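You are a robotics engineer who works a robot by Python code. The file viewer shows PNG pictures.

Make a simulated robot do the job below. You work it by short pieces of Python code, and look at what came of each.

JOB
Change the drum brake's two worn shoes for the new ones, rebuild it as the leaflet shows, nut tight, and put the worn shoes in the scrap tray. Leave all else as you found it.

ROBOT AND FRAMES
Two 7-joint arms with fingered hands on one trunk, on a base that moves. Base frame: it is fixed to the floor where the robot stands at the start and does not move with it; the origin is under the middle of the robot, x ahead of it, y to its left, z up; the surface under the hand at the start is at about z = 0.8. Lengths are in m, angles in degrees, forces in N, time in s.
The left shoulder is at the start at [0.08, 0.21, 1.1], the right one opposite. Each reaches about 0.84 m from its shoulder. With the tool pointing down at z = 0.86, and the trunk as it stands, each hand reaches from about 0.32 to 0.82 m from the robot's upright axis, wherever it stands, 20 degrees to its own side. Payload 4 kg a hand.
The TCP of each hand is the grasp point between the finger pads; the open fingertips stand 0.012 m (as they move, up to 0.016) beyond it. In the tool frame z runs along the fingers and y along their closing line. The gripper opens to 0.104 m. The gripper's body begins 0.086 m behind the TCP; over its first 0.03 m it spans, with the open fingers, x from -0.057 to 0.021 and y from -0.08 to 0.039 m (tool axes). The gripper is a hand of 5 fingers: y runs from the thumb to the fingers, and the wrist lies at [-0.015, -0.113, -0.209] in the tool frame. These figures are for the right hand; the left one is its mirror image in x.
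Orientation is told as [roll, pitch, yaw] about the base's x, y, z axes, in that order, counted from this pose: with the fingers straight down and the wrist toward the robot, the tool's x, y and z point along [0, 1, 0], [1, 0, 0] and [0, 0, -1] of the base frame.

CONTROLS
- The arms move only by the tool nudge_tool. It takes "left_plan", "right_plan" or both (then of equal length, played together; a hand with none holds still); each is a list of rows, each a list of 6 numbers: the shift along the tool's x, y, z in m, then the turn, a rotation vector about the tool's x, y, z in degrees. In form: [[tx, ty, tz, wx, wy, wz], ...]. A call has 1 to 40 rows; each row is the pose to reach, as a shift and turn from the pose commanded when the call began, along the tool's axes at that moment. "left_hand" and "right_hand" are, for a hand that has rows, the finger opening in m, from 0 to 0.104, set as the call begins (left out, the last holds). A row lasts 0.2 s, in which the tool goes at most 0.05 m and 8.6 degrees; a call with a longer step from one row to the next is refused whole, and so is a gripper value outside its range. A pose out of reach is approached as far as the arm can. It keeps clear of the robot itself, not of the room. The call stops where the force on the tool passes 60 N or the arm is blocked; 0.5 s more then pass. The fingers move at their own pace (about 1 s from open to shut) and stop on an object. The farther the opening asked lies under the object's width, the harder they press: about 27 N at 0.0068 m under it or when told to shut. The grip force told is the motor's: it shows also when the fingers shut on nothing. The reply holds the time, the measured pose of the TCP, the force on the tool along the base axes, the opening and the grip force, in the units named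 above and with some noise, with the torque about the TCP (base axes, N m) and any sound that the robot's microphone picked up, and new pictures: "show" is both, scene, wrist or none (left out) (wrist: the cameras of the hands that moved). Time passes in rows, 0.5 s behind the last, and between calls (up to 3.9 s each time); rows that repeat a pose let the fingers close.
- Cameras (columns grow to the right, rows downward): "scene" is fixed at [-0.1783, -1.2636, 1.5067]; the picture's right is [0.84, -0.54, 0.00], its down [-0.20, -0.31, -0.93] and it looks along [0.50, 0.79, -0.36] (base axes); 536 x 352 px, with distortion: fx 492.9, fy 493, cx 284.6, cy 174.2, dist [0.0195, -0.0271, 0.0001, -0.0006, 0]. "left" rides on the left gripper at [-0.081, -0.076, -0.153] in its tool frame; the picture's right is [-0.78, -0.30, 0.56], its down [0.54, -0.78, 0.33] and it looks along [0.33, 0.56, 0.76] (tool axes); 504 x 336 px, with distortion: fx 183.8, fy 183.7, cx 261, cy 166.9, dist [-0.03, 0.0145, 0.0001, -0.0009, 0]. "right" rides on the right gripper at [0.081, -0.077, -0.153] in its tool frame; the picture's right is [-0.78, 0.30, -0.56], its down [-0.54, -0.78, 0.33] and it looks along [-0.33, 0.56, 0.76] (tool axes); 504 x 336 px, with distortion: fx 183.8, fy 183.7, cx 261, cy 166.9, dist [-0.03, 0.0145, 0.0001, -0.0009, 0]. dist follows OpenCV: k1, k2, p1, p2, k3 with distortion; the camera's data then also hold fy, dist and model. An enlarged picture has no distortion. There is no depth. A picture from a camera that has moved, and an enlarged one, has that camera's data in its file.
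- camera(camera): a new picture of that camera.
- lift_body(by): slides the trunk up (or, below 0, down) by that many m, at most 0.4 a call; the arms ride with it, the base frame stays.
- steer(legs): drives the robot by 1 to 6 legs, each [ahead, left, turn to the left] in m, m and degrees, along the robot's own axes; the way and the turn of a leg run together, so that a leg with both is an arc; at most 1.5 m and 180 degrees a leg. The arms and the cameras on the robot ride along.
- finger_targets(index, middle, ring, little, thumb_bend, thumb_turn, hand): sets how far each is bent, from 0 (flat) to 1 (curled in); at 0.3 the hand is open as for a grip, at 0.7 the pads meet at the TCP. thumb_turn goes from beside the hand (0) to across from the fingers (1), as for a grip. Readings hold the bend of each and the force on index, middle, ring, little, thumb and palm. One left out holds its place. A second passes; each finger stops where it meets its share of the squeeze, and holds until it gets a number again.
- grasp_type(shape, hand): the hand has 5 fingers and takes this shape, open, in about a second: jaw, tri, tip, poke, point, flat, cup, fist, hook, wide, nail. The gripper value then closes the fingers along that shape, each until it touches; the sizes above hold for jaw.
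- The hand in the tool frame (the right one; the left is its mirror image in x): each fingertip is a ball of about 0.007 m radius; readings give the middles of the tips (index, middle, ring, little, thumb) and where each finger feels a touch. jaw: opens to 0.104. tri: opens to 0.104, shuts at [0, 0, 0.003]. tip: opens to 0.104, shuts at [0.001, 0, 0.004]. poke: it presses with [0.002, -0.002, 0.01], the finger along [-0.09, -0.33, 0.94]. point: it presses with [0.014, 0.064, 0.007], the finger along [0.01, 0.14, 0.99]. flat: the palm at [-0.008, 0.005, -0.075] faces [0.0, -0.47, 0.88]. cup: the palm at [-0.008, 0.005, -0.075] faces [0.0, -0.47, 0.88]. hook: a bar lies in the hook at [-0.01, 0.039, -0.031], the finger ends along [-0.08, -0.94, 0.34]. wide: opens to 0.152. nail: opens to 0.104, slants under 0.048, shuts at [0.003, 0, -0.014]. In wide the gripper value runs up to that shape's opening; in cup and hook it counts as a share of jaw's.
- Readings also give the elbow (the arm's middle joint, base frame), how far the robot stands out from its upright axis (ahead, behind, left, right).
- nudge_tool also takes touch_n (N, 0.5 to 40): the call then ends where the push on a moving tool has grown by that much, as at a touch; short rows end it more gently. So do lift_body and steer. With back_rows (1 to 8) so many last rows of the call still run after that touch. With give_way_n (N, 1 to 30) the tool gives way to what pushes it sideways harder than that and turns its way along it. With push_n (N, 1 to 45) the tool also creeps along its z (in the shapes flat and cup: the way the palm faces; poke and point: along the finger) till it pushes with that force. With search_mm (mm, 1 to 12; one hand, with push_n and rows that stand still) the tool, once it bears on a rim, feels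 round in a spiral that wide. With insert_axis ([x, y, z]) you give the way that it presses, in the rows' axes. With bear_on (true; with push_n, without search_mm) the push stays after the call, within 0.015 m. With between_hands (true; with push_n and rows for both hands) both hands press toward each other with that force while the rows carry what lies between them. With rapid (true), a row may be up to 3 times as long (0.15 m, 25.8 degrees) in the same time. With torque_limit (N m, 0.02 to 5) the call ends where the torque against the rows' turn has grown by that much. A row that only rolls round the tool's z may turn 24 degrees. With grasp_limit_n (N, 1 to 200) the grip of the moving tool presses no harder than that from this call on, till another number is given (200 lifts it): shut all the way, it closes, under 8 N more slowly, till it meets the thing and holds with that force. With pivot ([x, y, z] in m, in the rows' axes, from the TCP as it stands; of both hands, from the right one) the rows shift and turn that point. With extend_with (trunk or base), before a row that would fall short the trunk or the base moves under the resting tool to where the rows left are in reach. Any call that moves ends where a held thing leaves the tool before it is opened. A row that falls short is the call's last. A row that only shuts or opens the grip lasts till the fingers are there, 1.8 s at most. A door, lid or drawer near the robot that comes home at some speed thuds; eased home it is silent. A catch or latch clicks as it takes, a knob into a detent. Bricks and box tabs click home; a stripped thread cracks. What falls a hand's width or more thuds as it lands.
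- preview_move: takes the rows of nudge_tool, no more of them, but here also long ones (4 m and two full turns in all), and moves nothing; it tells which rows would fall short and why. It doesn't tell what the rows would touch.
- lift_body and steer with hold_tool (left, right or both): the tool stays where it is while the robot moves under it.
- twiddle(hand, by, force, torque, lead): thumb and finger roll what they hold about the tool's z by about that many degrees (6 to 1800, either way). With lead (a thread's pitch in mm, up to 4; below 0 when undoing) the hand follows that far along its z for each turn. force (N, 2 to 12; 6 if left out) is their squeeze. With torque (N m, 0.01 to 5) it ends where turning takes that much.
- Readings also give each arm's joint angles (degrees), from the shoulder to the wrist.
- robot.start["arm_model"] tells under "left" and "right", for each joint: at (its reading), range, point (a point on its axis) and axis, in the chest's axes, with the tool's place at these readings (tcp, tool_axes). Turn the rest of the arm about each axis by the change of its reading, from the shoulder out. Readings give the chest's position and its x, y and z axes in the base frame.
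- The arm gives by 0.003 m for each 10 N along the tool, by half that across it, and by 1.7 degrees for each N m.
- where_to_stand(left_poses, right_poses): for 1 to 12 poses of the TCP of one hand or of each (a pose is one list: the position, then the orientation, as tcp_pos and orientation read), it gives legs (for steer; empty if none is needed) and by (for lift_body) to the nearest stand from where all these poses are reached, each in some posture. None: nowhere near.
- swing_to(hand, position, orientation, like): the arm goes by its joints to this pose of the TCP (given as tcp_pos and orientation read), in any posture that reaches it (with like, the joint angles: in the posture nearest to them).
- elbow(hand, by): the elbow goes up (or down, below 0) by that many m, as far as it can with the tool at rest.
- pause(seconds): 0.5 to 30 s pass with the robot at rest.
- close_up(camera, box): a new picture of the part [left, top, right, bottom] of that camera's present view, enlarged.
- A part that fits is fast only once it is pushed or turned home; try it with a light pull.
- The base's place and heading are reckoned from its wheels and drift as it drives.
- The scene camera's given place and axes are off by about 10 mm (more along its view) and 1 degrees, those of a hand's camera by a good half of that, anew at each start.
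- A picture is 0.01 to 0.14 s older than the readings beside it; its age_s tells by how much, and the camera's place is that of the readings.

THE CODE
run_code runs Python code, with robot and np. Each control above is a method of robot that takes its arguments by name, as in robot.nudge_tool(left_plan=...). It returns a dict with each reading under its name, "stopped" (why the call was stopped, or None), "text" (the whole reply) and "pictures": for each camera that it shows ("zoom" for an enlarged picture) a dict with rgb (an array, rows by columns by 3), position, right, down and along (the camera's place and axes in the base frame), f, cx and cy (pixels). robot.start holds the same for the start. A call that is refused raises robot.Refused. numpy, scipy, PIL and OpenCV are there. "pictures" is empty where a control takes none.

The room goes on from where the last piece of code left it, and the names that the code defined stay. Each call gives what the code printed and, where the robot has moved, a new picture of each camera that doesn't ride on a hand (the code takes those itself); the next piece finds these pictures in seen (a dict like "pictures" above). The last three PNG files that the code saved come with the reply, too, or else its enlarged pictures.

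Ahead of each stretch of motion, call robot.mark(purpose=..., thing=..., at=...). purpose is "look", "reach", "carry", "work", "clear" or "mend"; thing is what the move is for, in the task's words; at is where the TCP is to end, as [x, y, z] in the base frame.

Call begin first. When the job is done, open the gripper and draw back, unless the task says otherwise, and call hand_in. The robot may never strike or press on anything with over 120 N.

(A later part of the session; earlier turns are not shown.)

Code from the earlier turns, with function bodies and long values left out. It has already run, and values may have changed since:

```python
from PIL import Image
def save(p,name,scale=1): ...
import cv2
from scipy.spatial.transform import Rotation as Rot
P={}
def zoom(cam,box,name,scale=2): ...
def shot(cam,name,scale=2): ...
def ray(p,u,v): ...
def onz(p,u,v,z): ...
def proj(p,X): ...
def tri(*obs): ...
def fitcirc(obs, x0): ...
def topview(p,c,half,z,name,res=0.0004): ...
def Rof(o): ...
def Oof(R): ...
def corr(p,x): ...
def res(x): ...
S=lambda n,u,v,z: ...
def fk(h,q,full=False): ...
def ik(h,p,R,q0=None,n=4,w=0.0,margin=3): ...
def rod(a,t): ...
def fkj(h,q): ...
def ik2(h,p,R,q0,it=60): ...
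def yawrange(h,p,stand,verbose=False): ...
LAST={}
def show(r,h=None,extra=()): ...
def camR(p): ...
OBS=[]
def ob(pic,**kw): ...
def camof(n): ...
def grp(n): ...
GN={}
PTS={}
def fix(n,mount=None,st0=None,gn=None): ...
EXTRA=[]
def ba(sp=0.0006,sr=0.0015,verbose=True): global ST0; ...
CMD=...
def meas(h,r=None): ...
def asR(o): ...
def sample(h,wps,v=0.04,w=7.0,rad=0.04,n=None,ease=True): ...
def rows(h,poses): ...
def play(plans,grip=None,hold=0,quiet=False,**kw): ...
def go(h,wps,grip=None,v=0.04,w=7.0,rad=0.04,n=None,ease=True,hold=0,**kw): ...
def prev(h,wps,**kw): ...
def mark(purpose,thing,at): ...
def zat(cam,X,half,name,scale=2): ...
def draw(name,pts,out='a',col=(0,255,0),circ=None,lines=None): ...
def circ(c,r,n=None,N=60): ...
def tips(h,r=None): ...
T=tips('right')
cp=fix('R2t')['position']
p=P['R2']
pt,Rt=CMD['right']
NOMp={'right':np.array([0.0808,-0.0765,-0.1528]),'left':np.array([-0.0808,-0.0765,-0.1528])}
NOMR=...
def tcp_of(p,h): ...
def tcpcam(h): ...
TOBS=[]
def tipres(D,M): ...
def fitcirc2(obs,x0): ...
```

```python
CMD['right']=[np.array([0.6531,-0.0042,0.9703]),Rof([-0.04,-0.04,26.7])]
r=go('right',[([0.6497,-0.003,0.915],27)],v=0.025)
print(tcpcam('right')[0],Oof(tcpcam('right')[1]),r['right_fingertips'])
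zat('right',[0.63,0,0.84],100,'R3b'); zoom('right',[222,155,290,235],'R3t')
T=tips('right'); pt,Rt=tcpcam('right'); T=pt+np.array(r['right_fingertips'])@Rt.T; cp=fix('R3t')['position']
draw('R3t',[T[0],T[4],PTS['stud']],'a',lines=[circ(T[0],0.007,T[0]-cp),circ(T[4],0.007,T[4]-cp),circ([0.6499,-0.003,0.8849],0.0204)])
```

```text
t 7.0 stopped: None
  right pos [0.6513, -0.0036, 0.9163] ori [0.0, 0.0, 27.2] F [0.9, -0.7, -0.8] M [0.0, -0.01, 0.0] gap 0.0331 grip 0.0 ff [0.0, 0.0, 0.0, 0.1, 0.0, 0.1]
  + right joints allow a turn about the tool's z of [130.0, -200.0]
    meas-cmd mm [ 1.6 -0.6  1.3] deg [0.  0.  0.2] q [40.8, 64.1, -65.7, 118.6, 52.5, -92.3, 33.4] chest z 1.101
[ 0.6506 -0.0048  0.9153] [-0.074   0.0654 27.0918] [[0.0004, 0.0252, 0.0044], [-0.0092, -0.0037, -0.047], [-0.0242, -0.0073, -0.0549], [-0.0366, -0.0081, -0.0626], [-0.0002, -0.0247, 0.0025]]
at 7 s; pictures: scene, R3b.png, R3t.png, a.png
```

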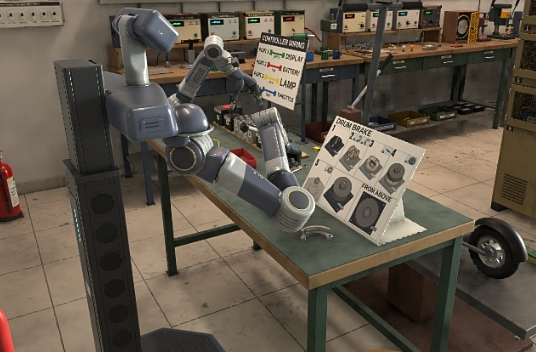

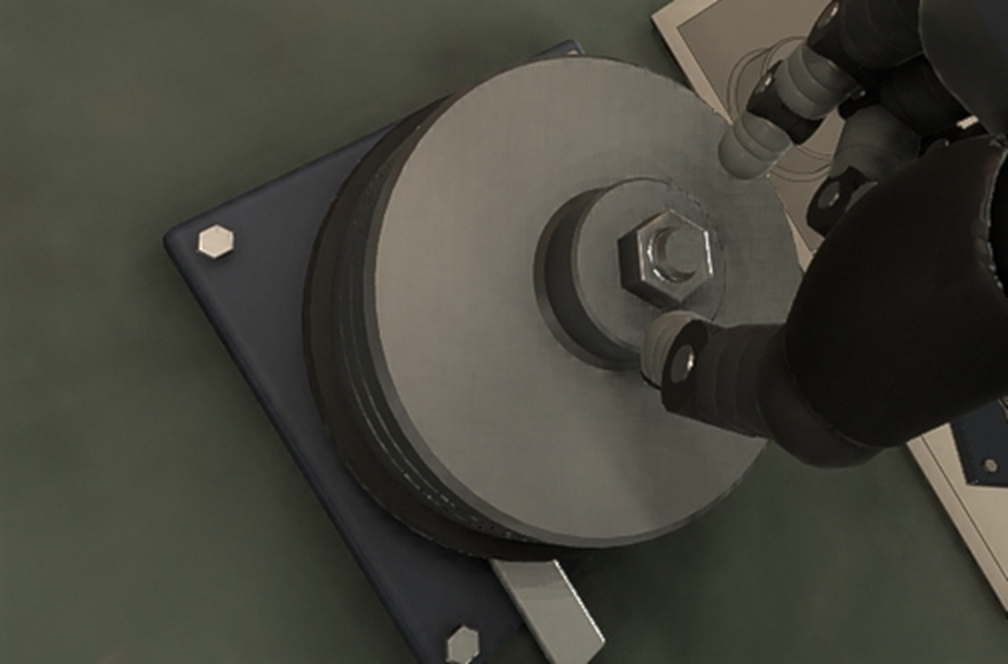

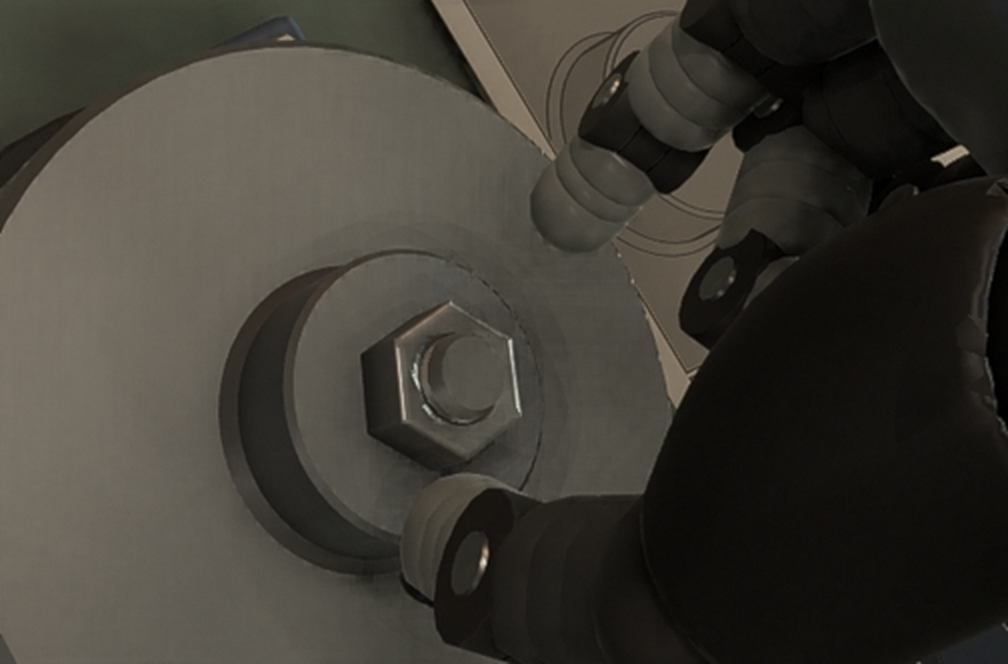

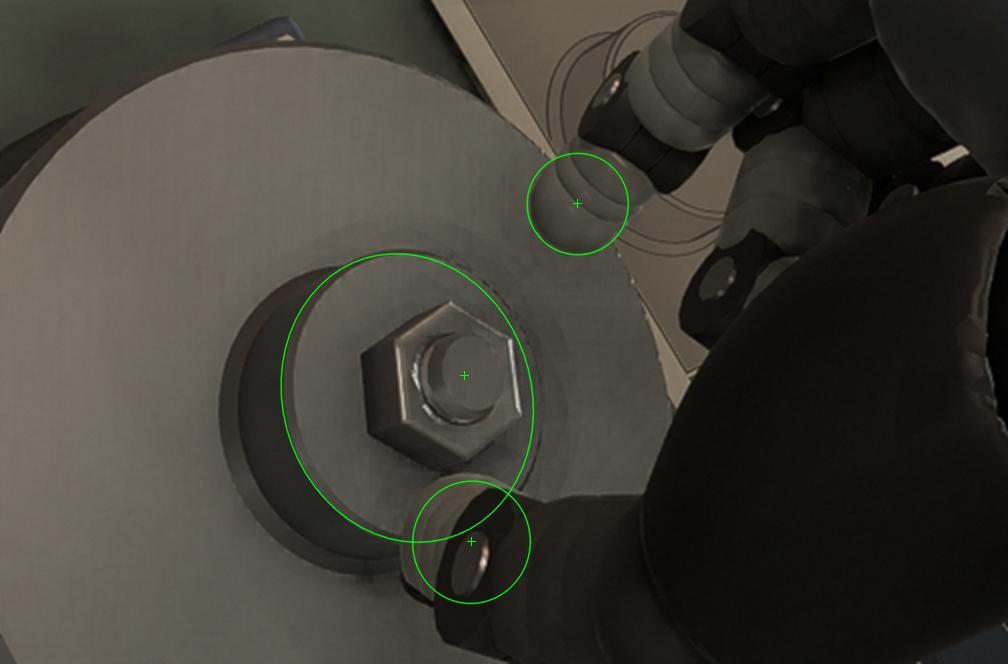

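```python
ob('R3t',stud=(475,372)); ob('R3b',bNL=(215,241),bNR=(463,645),lv2=(605,642),leaf=(651,18))
ba(sp=0.0005,sr=0.001)
for g,v in GN.items(): print(g,(v[:3]*1000).round(2),np.degrees(v[3:]).round(3))
print('hub top',fitcirc2([('R0',[(481,215),(550,162),(641,235),(572,286),(505,263)]),('L0',[(368,240),(420,276),(500,252),(531,200),(490,162)]),('R1n',[(220,400),(300,195),(580,80),(770,240),(690,450),(420,580)]),('R2t',[(47,420),(80,335),(160,302),(271,420),(160,549),(80,510)]),('R3t',[(294,380),(325,288),(410,252),(543,400),(340,495)])],[.66,0,.87,.02]))
```

```text
right [ 0.1719  3.5445 -6.9602] [ 0.4561  0.0788 -0.0922]
left [ 0.4581 -2.9191 -3.2946] [0.1489 0.3958 0.3166]
scene [-1.2222 -9.0499 18.6118] [-0.3894  1.0757  0.4215]
st0 [-0.0048 -0.0001 -0.0015] cost 21.706239378557232 n 214
bFL [0.7144 0.0547 0.8086] [1.5 0.9 2.2]
bFR [ 0.7082 -0.0678  0.8085] [1.3 0.9 2.2]
bNL [0.592  0.061  0.8085] [1.4 0.9 2.2]
bNR [ 0.5856 -0.0614  0.8085] [1.2 0.8 2.2]
jawa [0.9374 0.2943 0.8017] [2.6 1.9 2.5]
jawb [0.9482 0.2764 0.802 ] [2.6 1.8 2.5]
leaf [0.7613 0.0555 0.8002] [1.6 1.  2.3]
lv1 [ 0.5991 -0.0861  0.8174] [1.2 0.8 2.3]
lv2 [ 0.6122 -0.0865  0.8173] [1.2 0.8 2.3]
red1 [0.7846 0.1438 0.8072] [1.9 1.2 2.3]
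red2 [0.8006 0.1388 0.8078] [1.9 1.2 2.3]
red3 [0.7926 0.1129 0.8072] [1.8 1.1 2.3]
ring [0.7385 0.2084 0.808 ] [1.9 1.2 2.2]
stud [ 0.65   -0.0034  0.9   ] [1.3 0.8 2. ]
('L', np.float64(0.4215), np.float64(0.153), np.float64(1.2285)) [-0.31 -0.3   0.19] [-0.032  0.026 -0.014]
('L', np.float64(0.63), np.float64(0.2413), np.float64(1.2286)) [ 0.31  0.25 -0.14] [ 0.029 -0.022  0.006]
('R', np.float64(0.4827), np.float64(-0.0803), np.float64(1.2521)) [0.24 0.3  0.11] [ 0.018 -0.017 -0.007]
('R', np.float64(0.6917), np.float64(0.009), np.float64(1.2518)) [-0.1  -0.03 -0.08] [0.    0.01  0.033]
('R', np.float64(0.548), np.float64(0.0333), np.float64(1.1226)) [ 0.24 -0.37  0.17] [-0.019 -0.013 -0.028]
('R', np.float64(0.5458), np.float64(0.0325), np.float64(1.0681)) [-0.42  0.1  -0.25] [0.007 0.01  0.008]
hub top (array([ 0.6502, -0.0032,  0.8861,  0.0203]), np.float64(0.0010547604367564384))
at 7 s; pictures: none, as the robot has not moved
```

```python
def est(h):
    pc,Rc=tcpcam(h); pm,Rm=meas(h)
    return 0.75*pc+0.25*pm, Rot.from_rotvec(0.3*Rot.from_matrix(Rm@Rc.T).as_rotvec()).as_matrix()@Rc
def sync(h,k=0.8):
    p,R=est(h); CMD[h]=[CMD[h][0]+k*(p-CMD[h][0]),Rot.from_rotvec(k*Rot.from_matrix(R@CMD[h][1].T).as_rotvec()).as_matrix()@CMD[h][1]]
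    print('  est',h,p,Oof(R).round(2))
sync('right')
AXL=np.array([0.6501,-0.0033])
r=go('right',[([*AXL,0.906],27),([*AXL,0.893],27)],grip=0.025,v=0.003,rad=0.002,touch_n=2.0)
print(r['text']); sync('right',1)
zoom('right',[222,155,290,235],'R4t');
```

```text
est right [ 0.6508 -0.0045  0.9156] [-0.05  0.05 27.12]
t 9.6 stopped: stopped in row 9 (right hand): the force on the tool changed by as much as was asked; the commanded pose now lies on the row's line, as far along as the tool got
  right pos [0.6494, -0.0023, 0.9012] ori [0.0, -0.1, 27.2] F [0.2, -0.3, 0.5] M [-0.03, 0.0, 0.03] gap 0.0235 grip 0.2 ff [0.2, 0.0, 0.0, 0.0, 0.0, 0.1]
  + right joints allow a turn about the tool's z of [130.0, -200.0]
  + stopped in row 9 (right hand) the force on the tool changed by as much as was asked; the commanded pose now lies on the row's line, as far along as the tool got
    meas-cmd mm [0. 0. 0.] deg [ 0.05 -0.09  0.2 ] q [41.8, 61.6, -68.1, 119.1, 49.8, -90.8, 32.9] chest z 1.1009
time_s: 9.6
left_tcp_pos: [0.7039, 0.3224, 1.0762]
left_orientation: [0.0, 0.2, -0.1]
left_force: [-0.4, -1.0, -0.1]
left_moment: [0.02, 0.0, 0.0]
left_finger_gap: 0.1038
left_grasp_force: 0.0
left_shape: jaw
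left_bend: [0.3, 0.3, 0.3, 0.3, 0.3, 0.97]
left_finger forces: [0.0, 0.0, 0.0, 0.0, 0.0, 0.1]
left_fingertips: [[-0.0058, 0.0579, 0.0025], [0.0109, 0.0586, 0.0037], [0.0283, 0.059, 0.001], [0.0431, 0.0571, -0.0192], [0.0002, -0.0591, 0.0023]]
left_joint angles: [41.1, 83.3, -37.9, 99.9, 58.2, -115.4, 34.4]
left_elbow: [0.5037, 0.5033, 1.0475]
right_tcp_pos: [0.6494, -0.0023, 0.9012]
right_orientation: [0.0, -0.1, 27.2]
right_force: [0.2, -0.3, 0.5]
right_moment: [-0.03, 0.0, 0.03]
right_finger_gap: 0.0235
right_grasp_force: 0.2
right_shape: tip
right_bend: [0.6, 0.93, 0.95, 0.96, 0.61, 1.0]
right_finger forces: [0.2, 0.0, 0.0, 0.0, 0.0, 0.1]
right_fingertips: [[0.0011, 0.0186, 0.0046], [-0.0092, -0.0037, -0.047], [-0.0242, -0.0073, -0.0549], [-0.0359, -0.0083, -0.0614], [-0.0008, -0.02, 0.0032]]
right_joint angles: [41.8, 61.6, -68.1, 119.1, 49.8, -90.8, 32.9]
right_elbow: [0.4695, -0.3071, 0.9526]
right joints allow a turn about the tool's z of: [130.0, -200.0]
trunk travel left (down, up): [-0.475, 0.365]
robot x, y, heading: [0.2085, 0.0904, -0.1]
stands out: [0.572, 0.27, 0.491, 0.471]
chest position: [0.2116, 0.0903, 1.1009]
chest axes: [[1.0, -0.002, -0.0027], [0.002, 1.0, -0.0003], [0.0027, 0.0003, 1.0]]
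stopped in row 9 (right hand): the force on the tool changed by as much as was asked; the commanded pose now lies on the row's line, as far along as the tool got
  est right [ 0.6495 -0.0019  0.9006] [-0.03 -0.1  27.24]
at 10 s; pictures: scene, R4t.png
```

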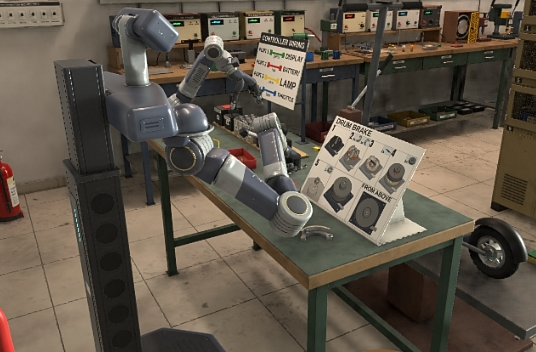

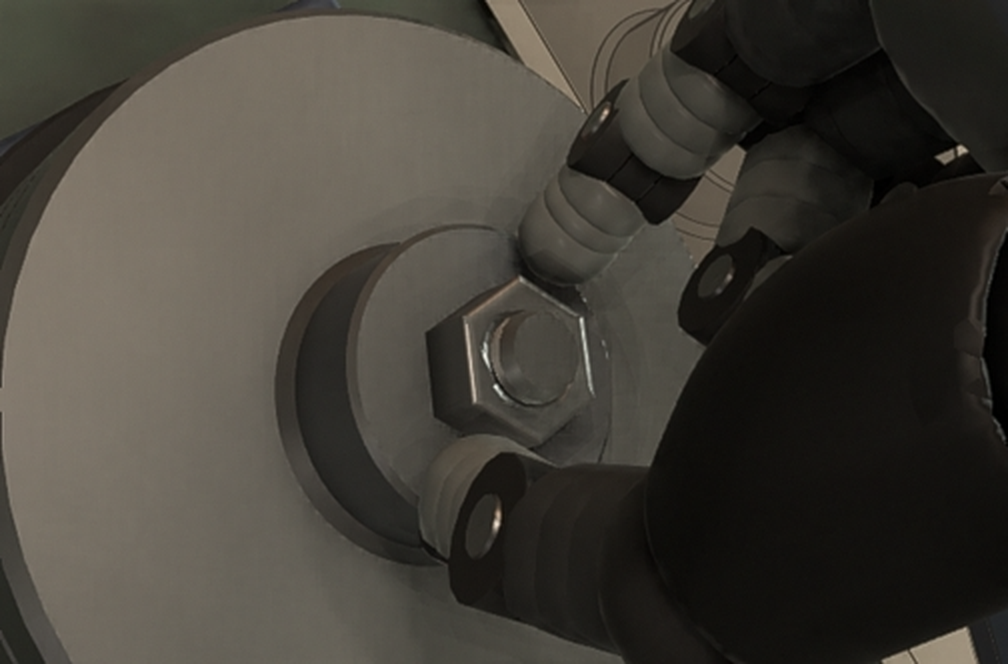

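```python
ob('R4t',stud=(549,352))
TOBS.append(('R4t',LAST['right_fingertips'][0],568,236,5))
EXTRA.append(lambda D,M:(D['stud'][2]-0.0139-0.8888)/0.001)
ba(sp=0.0005,sr=0.001)
pt,Rt=tcp_of(P['R4t'],'right'); g=GN[grp('R4t')]; print(pt+g[:3], Rt.T@(PTS['stud']-pt-g[:3]))
T=pt+g[:3]+np.array(LAST['right_fingertips'])@Rt.T; cp=fix('R4t')['position']
z=PTS['stud'][2]
hexa=lambda c,z,a,r=0.01097:[[c[0]+r*np.cos(np.radians(a+60*i)),c[1]+r*np.sin(np.radians(a+60*i)),z] for i in range(7)]
draw('R4t',[T[0],T[4],PTS['stud']],'a',lines=[circ(T[0],0.007,T[0]-cp),circ(T[4],0.007,T[4]-cp),circ([*PTS['stud'][:2],z-0.0139],0.02),hexa(PTS['stud'],z-0.0139,-3),hexa(PTS['stud'],z-0.0031,-3)])
```

```text
right [-0.1261  3.6858 -9.2866] [ 0.498   0.0509 -0.1382]
left [-0.2078 -1.9313 -5.2949] [0.1028 0.369  0.277 ]
scene [ -1.2168 -10.6761  20.4284] [-0.3804  1.0107  0.3961]
st0 [-0.0045 -0.0003 -0.0015] cost 26.368661263398685 n 225
bFL [0.7126 0.0556 0.8109] [1.  0.8 1.1]
bFR [ 0.7066 -0.0667  0.8108] [0.9 0.7 1.1]
bNL [0.5904 0.0617 0.8108] [1.  0.8 1.1]
bNR [ 0.5841 -0.0605  0.8108] [0.9 0.7 1.1]
jawa [0.9349 0.295  0.8041] [2.  1.7 1.6]
jawb [0.9457 0.2772 0.8044] [1.9 1.7 1.6]
leaf [0.7595 0.0565 0.8024] [1.2 0.9 1.3]
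lv1 [ 0.5977 -0.0851  0.8196] [0.9 0.7 1.2]
lv2 [ 0.6108 -0.0855  0.8195] [0.9 0.7 1.2]
red1 [0.7826 0.1446 0.8095] [1.3 1.  1.4]
red2 [0.7986 0.1396 0.8101] [1.3 1.  1.3]
red3 [0.7906 0.1138 0.8095] [1.2 1.  1.3]
ring [0.7365 0.209  0.8103] [1.4 1.1 1.2]
stud [ 0.6484 -0.0025  0.9021] [0.9 0.6 0.9]
[ 0.6492 -0.0026  0.9003] [ 0.0005 -0.0007 -0.0018]
at 10 s; pictures: a.png
```

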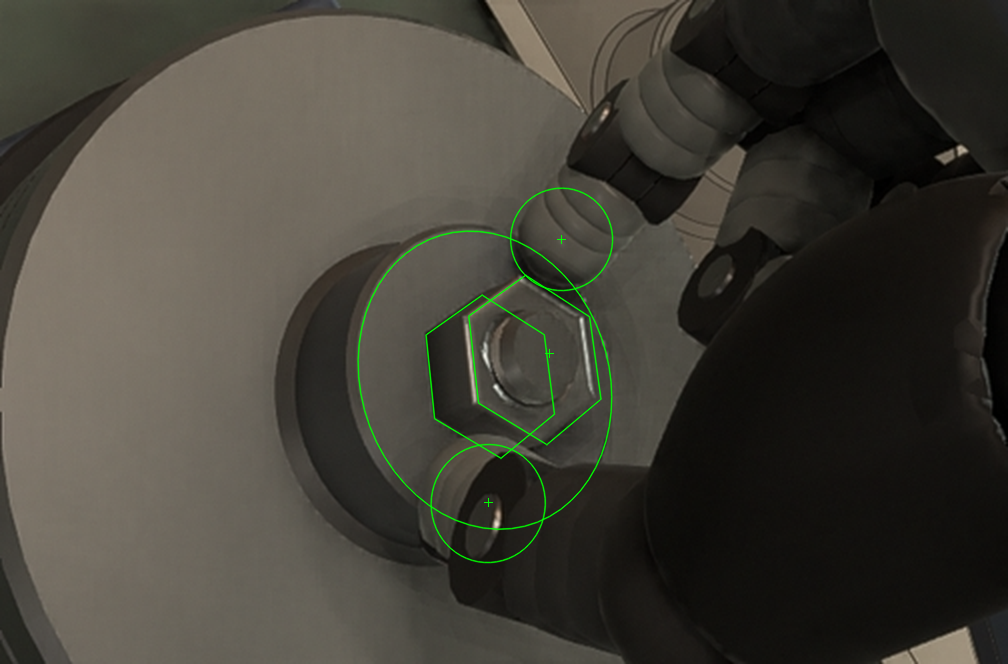

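```python
def upd(r,h,full=False):
    LAST.update({k:v for k,v in r.items() if k not in('pictures','text')})
    show(r,h)
    if full: print(r['text'].split('chest axes')[1].split('\n',1)[-1])
mark('work','nut',[0.649,-0.0026,0.902])
r=robot.twiddle(hand='right',by=-360,force=10,lead=-1.75); upd(r,'right',True); print(r['right_fingertips'])
sync('right',1)
zoom('right',[222,155,290,235],'R5t');
```

```text
t 27.4 stopped: the grip shut on nothing
  right pos [0.6505, -0.0004, 0.9021] ori [-0.3, -0.2, 116.0] F [1.6, 2.4, 1.0] M [0.15, 0.04, 0.04] gap 0.018 grip 22.3 ff [18.6, 0.0, 0.1, 0.1, 18.5, 0.0]
  + right_touch [[0.002, 0.0195, 0.0112], None, None, None, [-0.0012, -0.0089, 0.0025]]
  + fingers rolled -70.0
  + strokes 3
fingers rolled: -70.0
strokes: 3
stopped: the grip shut on nothing
[[-0.0002, 0.0177, 0.0044], [-0.0085, -0.0037, -0.055], [-0.0245, -0.0072, -0.0629], [-0.0359, -0.0066, -0.0681], [-0.0037, -0.013, 0.0009]]
  est right [ 0.6498 -0.0011  0.9008] [ -0.21  -0.26 116.1 ]
at 28 s; pictures: scene, R5t.png
```

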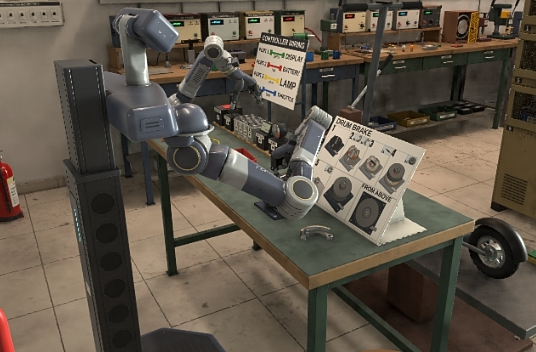

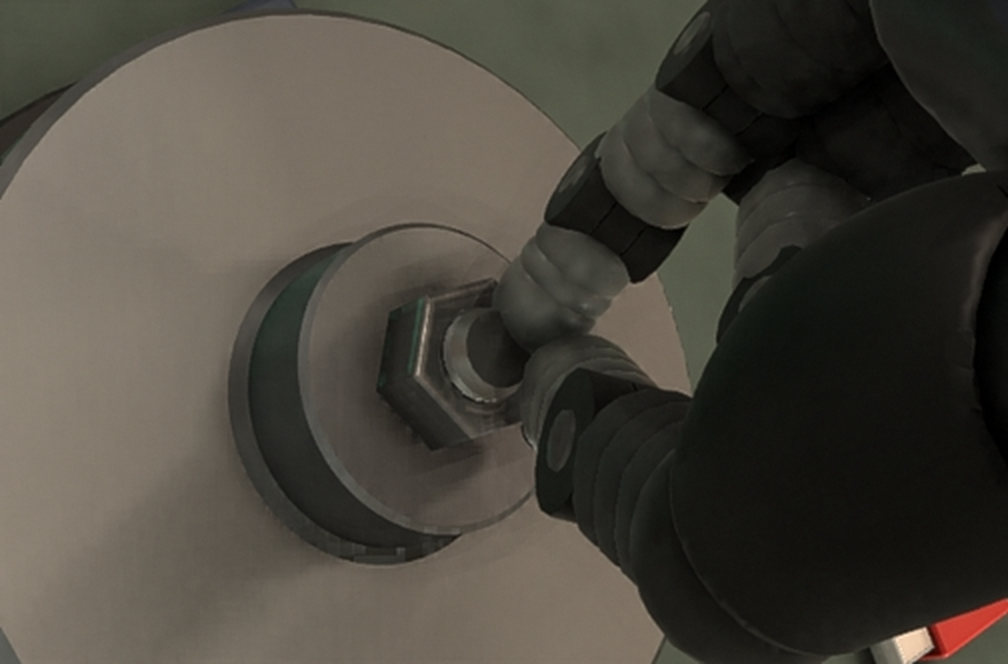

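```python
print(P['R5t']['position'],P['R5t']['age_s'])
r=robot.pause(seconds=0.5); upd(r,'right',True); print(r['right_fingertips'],r['right_joint angles'])
sync('right',1)
zat('right',[0.64,0,0.85],100,'R6b'); zoom('right',[222,155,290,235],'R6t');
z=PTS['stud'][2]
draw('R6t',[PTS['stud']],'a',lines=[circ([*PTS['stud'][:2],z-0.0139],0.02),hexa(PTS['stud'],z-0.0139,-3),hexa(PTS['stud'],z-0.0031,-3)])
```

```text
[ 0.6113 -0.1037  1.0564] 0.032
t 28.7 stopped: None
  right pos [0.6495, 0.0037, 0.906] ori [-0.5, -0.5, 116.2] F [3.0, 7.4, 8.9] M [0.13, 0.01, 0.0] gap 0.0098 grip 27.1 ff [27.0, 0.1, 0.1, 0.1, 19.6, 0.0]
  + left_mean force [0.09, 0.39, 0.06]
  + right_mean force [3.4, 7.31, 9.14]
  + right_touch [[0.0004, 0.004, 0.0067], None, None, None, [-0.005, -0.0052, 0.0067]]
: [[1.0, -0.0017, -0.0027], [0.0016, 1.0, -0.0018], [0.0027, 0.0018, 1.0]]
[[0.0019, 0.0045, 0.0011], [-0.0087, -0.003, -0.059], [-0.0253, -0.0046, -0.0662], [-0.037, -0.0049, -0.0716], [-0.0066, -0.0029, -0.0016]] [30.5, 67.1, -57.5, 82.9, 97.5, -103.1, -64.9]
  est right [0.6498 0.0031 0.9066] [ -0.56  -0.41 116.17]
at 29 s; pictures: scene, R6b.png, R6t.png, a.png
```

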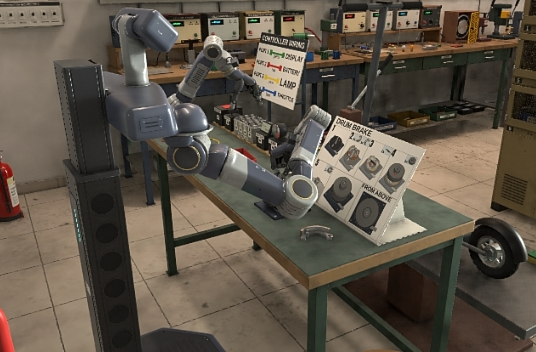

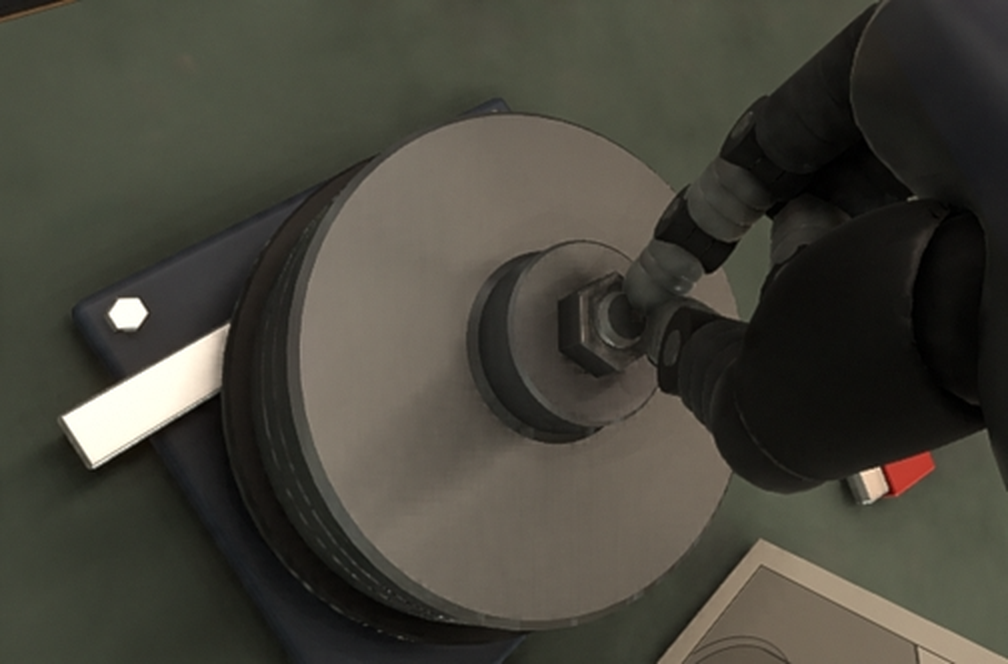

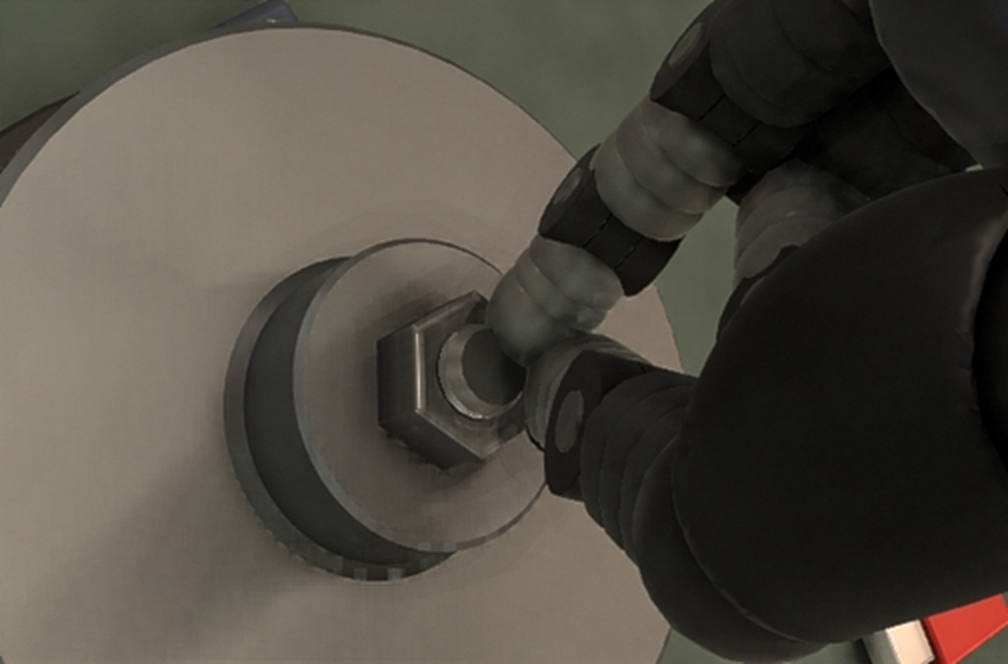

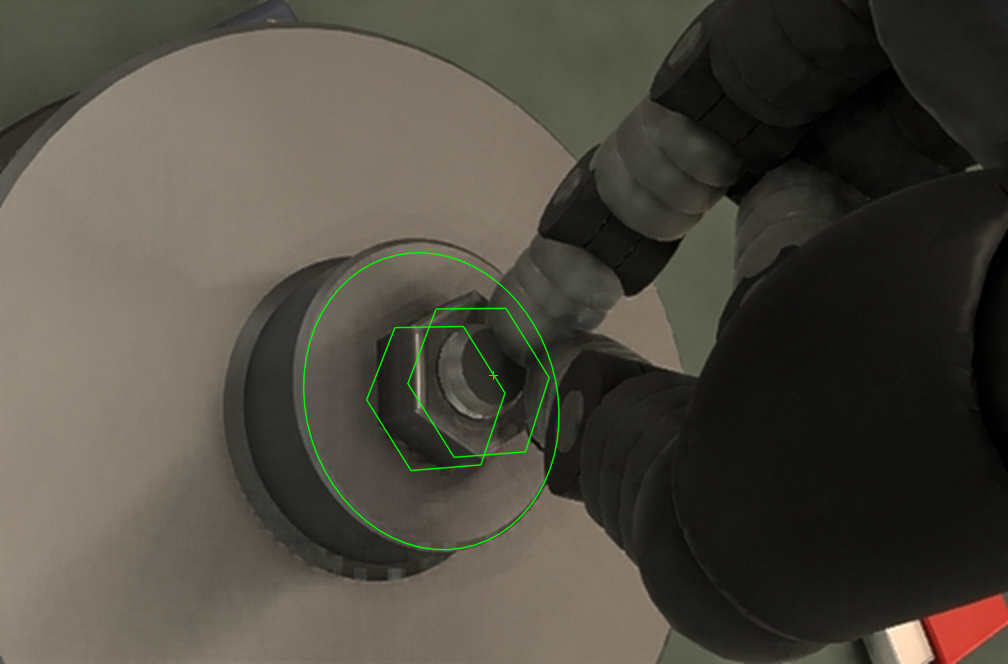

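```python
ob('R6b',bNR=(127,315),lv1=(59,418),lv2=(92,469),leaf=(760,539),red3=(899,453+0)) ; OBS.pop()
ob('R6t',stud=(497,366))
ba(sp=0.0005,sr=0.001)
z=PTS['stud'][2]
for n,pts in (('R6t',[(476,292),(413,327),(418,411),(480,460)]),('R5t',[(496,279),(425,297),(411,372),(470,439)]),('R4t',[(520,276),(464,317),(474,402),(583,317),(594,396)])):
    q=np.array([onz(fix(n),u,v,z-0.0031) for u,v in pts])-PTS['stud']; print(n,np.linalg.norm(q[:,:2],axis=1)*1000,np.degrees(np.arctan2(q[:,1],q[:,0]))%60)
draw('R6t',[PTS['stud']],'a',lines=[circ([*PTS['stud'][:2],z-0.0139],0.02),hexa(PTS['stud'],z-0.0139,27),hexa(PTS['stud'],z-0.0031,27)])
```

```text
right [-0.1901  4.146  -9.2298] [ 0.5296  0.0577 -0.1702]
left [ 0.2497 -1.6993 -5.6031] [0.114  0.3917 0.2512]
scene [  0.0246 -10.3054  21.4508] [-0.3616  0.9597  0.3522]
st0 [-0.0043 -0.0003 -0.0014] cost 31.908016275712022 n 241
bFL [0.712  0.0553 0.8113] [0.6 0.6 0.9]
bFR [ 0.7063 -0.0667  0.8113] [0.6 0.5 0.9]
bNL [0.5901 0.0613 0.8112] [0.6 0.6 0.9]
bNR [ 0.5839 -0.0608  0.8112] [0.5 0.5 0.9]
jawa [0.9336 0.2943 0.805 ] [1.7 1.5 1.5]
jawb [0.9444 0.2765 0.8052] [1.7 1.5 1.5]
leaf [0.7585 0.0563 0.8037] [0.7 0.6 1.1]
lv1 [ 0.5974 -0.0854  0.8201] [0.5 0.5 1. ]
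lv2 [ 0.6106 -0.0858  0.8199] [0.5 0.5 1. ]
red1 [0.7819 0.1442 0.8101] [1.  0.8 1.3]
red2 [0.7978 0.1392 0.8108] [0.9 0.8 1.2]
red3 [0.7898 0.1134 0.8102] [0.9 0.8 1.2]
ring [0.7358 0.2085 0.811 ] [1.  0.9 1.1]
stud [ 0.648  -0.0027  0.9026] [0.4 0.4 0.7]
R6t [10.4804 11.3452 11.3119 11.3271] [23.9801 25.3218 20.9787 16.1498]
R5t [11.7242 11.6796 11.0981 10.1157] [9.0351 8.2696 0.7588 5.7079]
R4t [10.7531 11.4256 11.423   9.9796  9.8856] [ 1.6358 59.6974 55.2483 59.4028 55.878 ]
at 29 s; pictures: a.png
```

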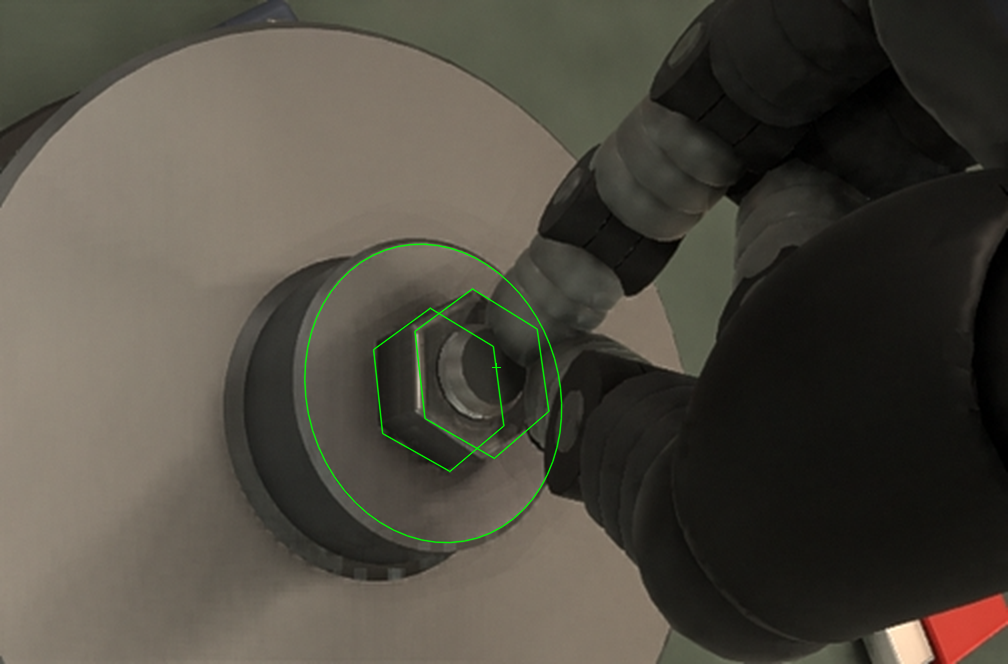

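```python
AXL=PTS['stud'][:2].copy()
CMD['right']=[np.array([0.6493,-0.0020,0.9010]),Rof([0,0,116.2])]
def ydir(yaw): return np.array([np.cos(np.radians(yaw)),np.sin(np.radians(yaw)),0])
def xdir(yaw): return np.array([-np.sin(np.radians(yaw)),np.cos(np.radians(yaw)),0])
mark('mend','nut',[*AXL,0.901])
tgt=np.r_[AXL,0.904]+0.0005*ydir(51)
ps=[(CMD['right'][0]+[0,0,0.002*k],CMD['right'][1]) for k in (1,2,3)]
c0=CMD['right']; CMD['right']=list(ps[-1]); ps+=sample('right',[(tgt,51)],w=8); CMD['right']=c0
r=play({'right':ps},{'right':0.027}); sync('right',1); print(r['right_fingertips'])
zoom('right',[222,155,290,235],'R7t');
```

```text
t 31.7 stopped: None
  right pos [0.6488, -0.0002, 0.9052] ori [0.0, -0.5, 50.9] F [-0.2, 0.0, 0.7] M [0.02, -0.03, -0.02] gap 0.0262 grip 0.1 ff [0.1, 0.0, 0.0, 0.1, 0.1, 0.0]
  + right joints allow a turn about the tool's z of [160.0, -180.0]
    meas-cmd mm [0.5 2.1 1.2] deg [ 0.39 -0.31 -0.1 ] q [44.3, 60.2, -63.5, 112.8, 65.9, -85.9, 3.1] chest z 1.1005
  est right [ 0.6482 -0.0025  0.9052] [-0.01 -0.33 50.85]
[[0.0004, 0.021, 0.0039], [-0.0086, -0.004, -0.0472], [-0.0255, -0.0072, -0.0551], [-0.0366, -0.009, -0.0619], [0.0001, -0.0217, 0.0032]]
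at 32 s; pictures: scene, R7t.png
```

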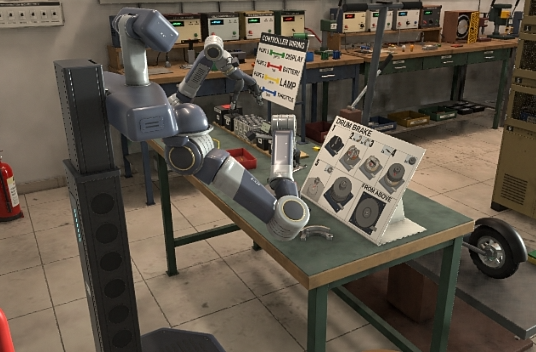

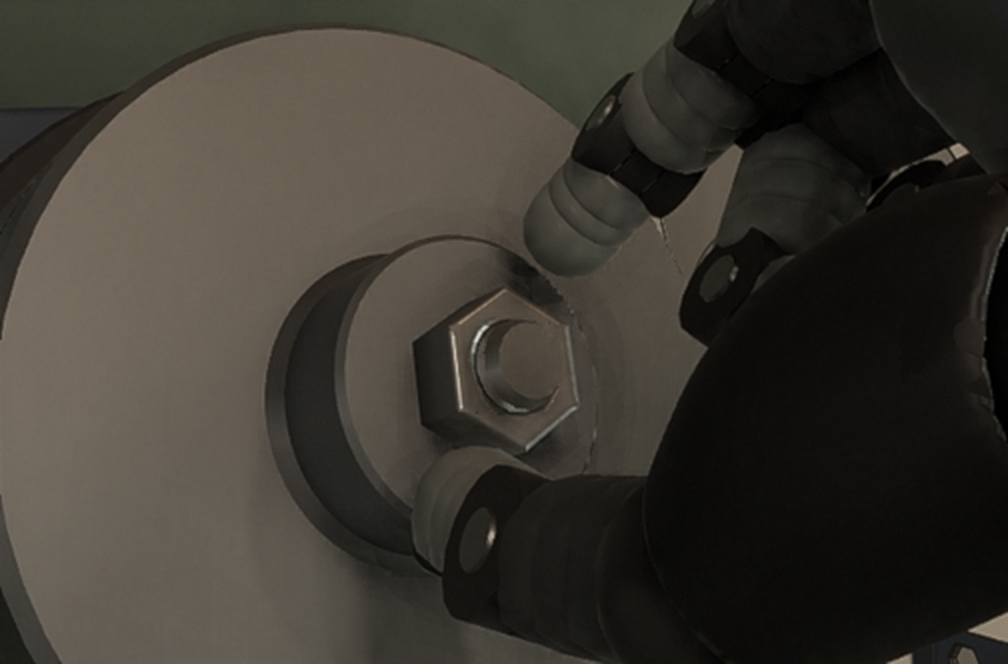

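```python
def hexfit(n,pts,z0):
    q=np.array([onz(fix(n),u,v,z0) for u,v in pts]); c=q.mean(0); d=q-c
    a=np.degrees(np.angle(np.sum(np.exp(6j*np.arctan2(d[:,1],d[:,0]))))/6)
    print(n,'centre',c,'r',np.linalg.norm(d,axis=1).mean().round(5),'corner angle',round(a,1)); return c,a
hexfit('R7t',[(504,287),(449,327),(458,410),(526,451),(580,406),(567,325)],0.8995)
mark('work','nut',[*AXL,0.905])
r=go('right',[(np.r_[AXL,0.9008]+0.0003*ydir(51),51)],v=0.002,ease=False); sync('right',1)
r=robot.twiddle(hand='right',by=-360,force=5,lead=-1.25); upd(r,'right',True); print(r['right_fingertips'])
sync('right',1)
zoom('right',[222,155,290,235],'R8t');
```

```text
R7t centre [ 0.6467 -0.0039  0.8995] r 0.01083 corner angle 21.2
t 32.8 stopped: None
  right pos [0.6484, -0.0027, 0.9011] ori [-0.1, -0.2, 51.0] F [0.1, 0.7, 2.7] M [-0.02, 0.02, 0.0] gap 0.0262 grip 0.0 ff [0.4, 0.1, 0.0, 0.1, 1.2, 0.0]
  + right_touch [[0.0002, 0.0201, 0.0113], None, None, None, [-0.0003, -0.022, 0.0116]]
  + right joints allow a turn about the tool's z of [160.0, -180.0]
    meas-cmd mm [ 0.2 -0.2  0.3] deg [ 0.09 -0.2  -0.  ] q [44.8, 60.9, -64.8, 112.7, 66.3, -84.9, 3.4] chest z 1.0978
  est right [ 0.6486 -0.0019  0.8996] [-0.09 -0.14 51.01]
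t 78.8 stopped: the grip shut on nothing
  right pos [0.6472, -0.0008, 0.9141] ori [-0.8, -0.8, -71.5] F [-0.1, 0.6, 1.7] M [-0.01, -0.01, 0.03] gap 0.0 grip 4.9 ff [0.1, 0.1, 0.1, 0.0, 0.1, 0.0]
  + left_mean force [0.2, 0.09, 0.03]
  + right_mean force [0.01, 0.27, 1.82]
  + fingers rolled -280.0
  + strokes 6
fingers rolled: -280.0
strokes: 6
stopped: the grip shut on nothing
[[0.0012, 0.0055, 0.0038], [-0.0075, -0.0042, -0.0547], [-0.0264, -0.0069, -0.0626], [-0.036, -0.0071, -0.067], [-0.0007, -0.0048, 0.0033]]
  est right [ 0.648  -0.0007  0.9137] [ -0.77  -0.74 -71.57]
at 79 s; pictures: scene, R8t.png
```

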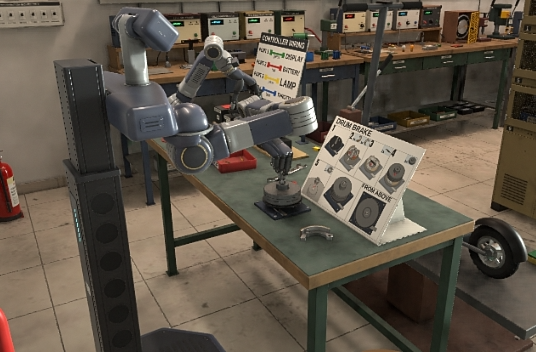

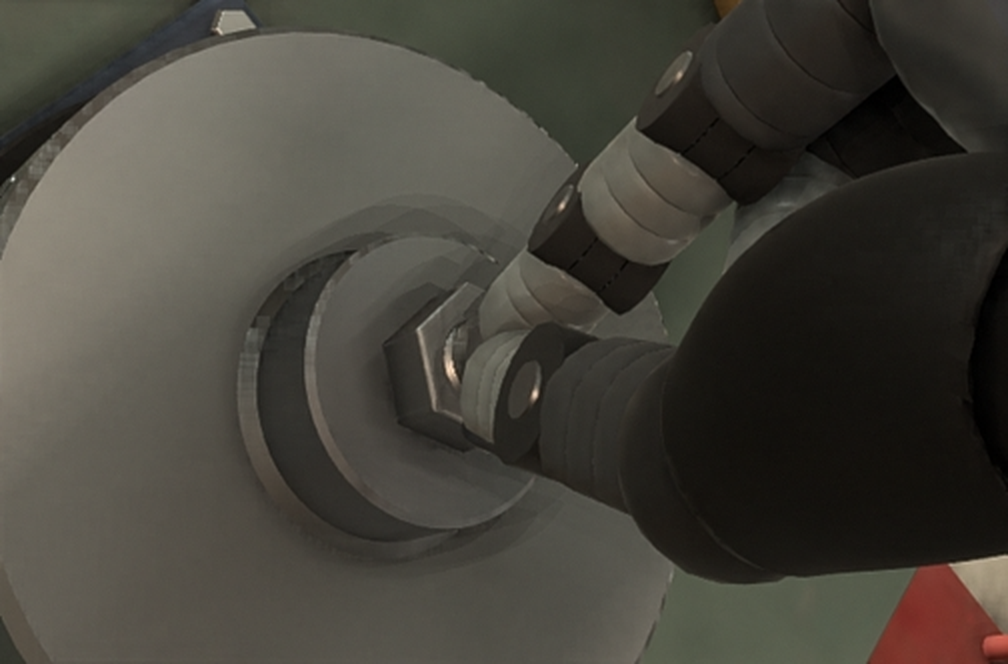

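```python
print(LAST['right_joint angles'],LAST['right_elbow'],LAST['chest position'])
zat('right',[0.65,0,0.85],110,'R8b'); zoom('scene',[263,165,303,195],'S8n')
p=P['S0n']; print(p['f'],p['cx'],p['cy']); p=P['S8n']; print(p['f'],p['cx'],p['cy'])
zoom('scene',[275,165,315,195],'S8m');
```

```text
[10.1, 101.9, -96.8, 93.5, 84.2, -116.5, 150.2] [0.5722, -0.1908, 1.1643] [0.2111, 0.0902, 1.1019]
5778.3 146.1 107.3
5778.3 286.8 107.3
at 79 s; pictures: R8b.png, S8n.png, S8m.png
```

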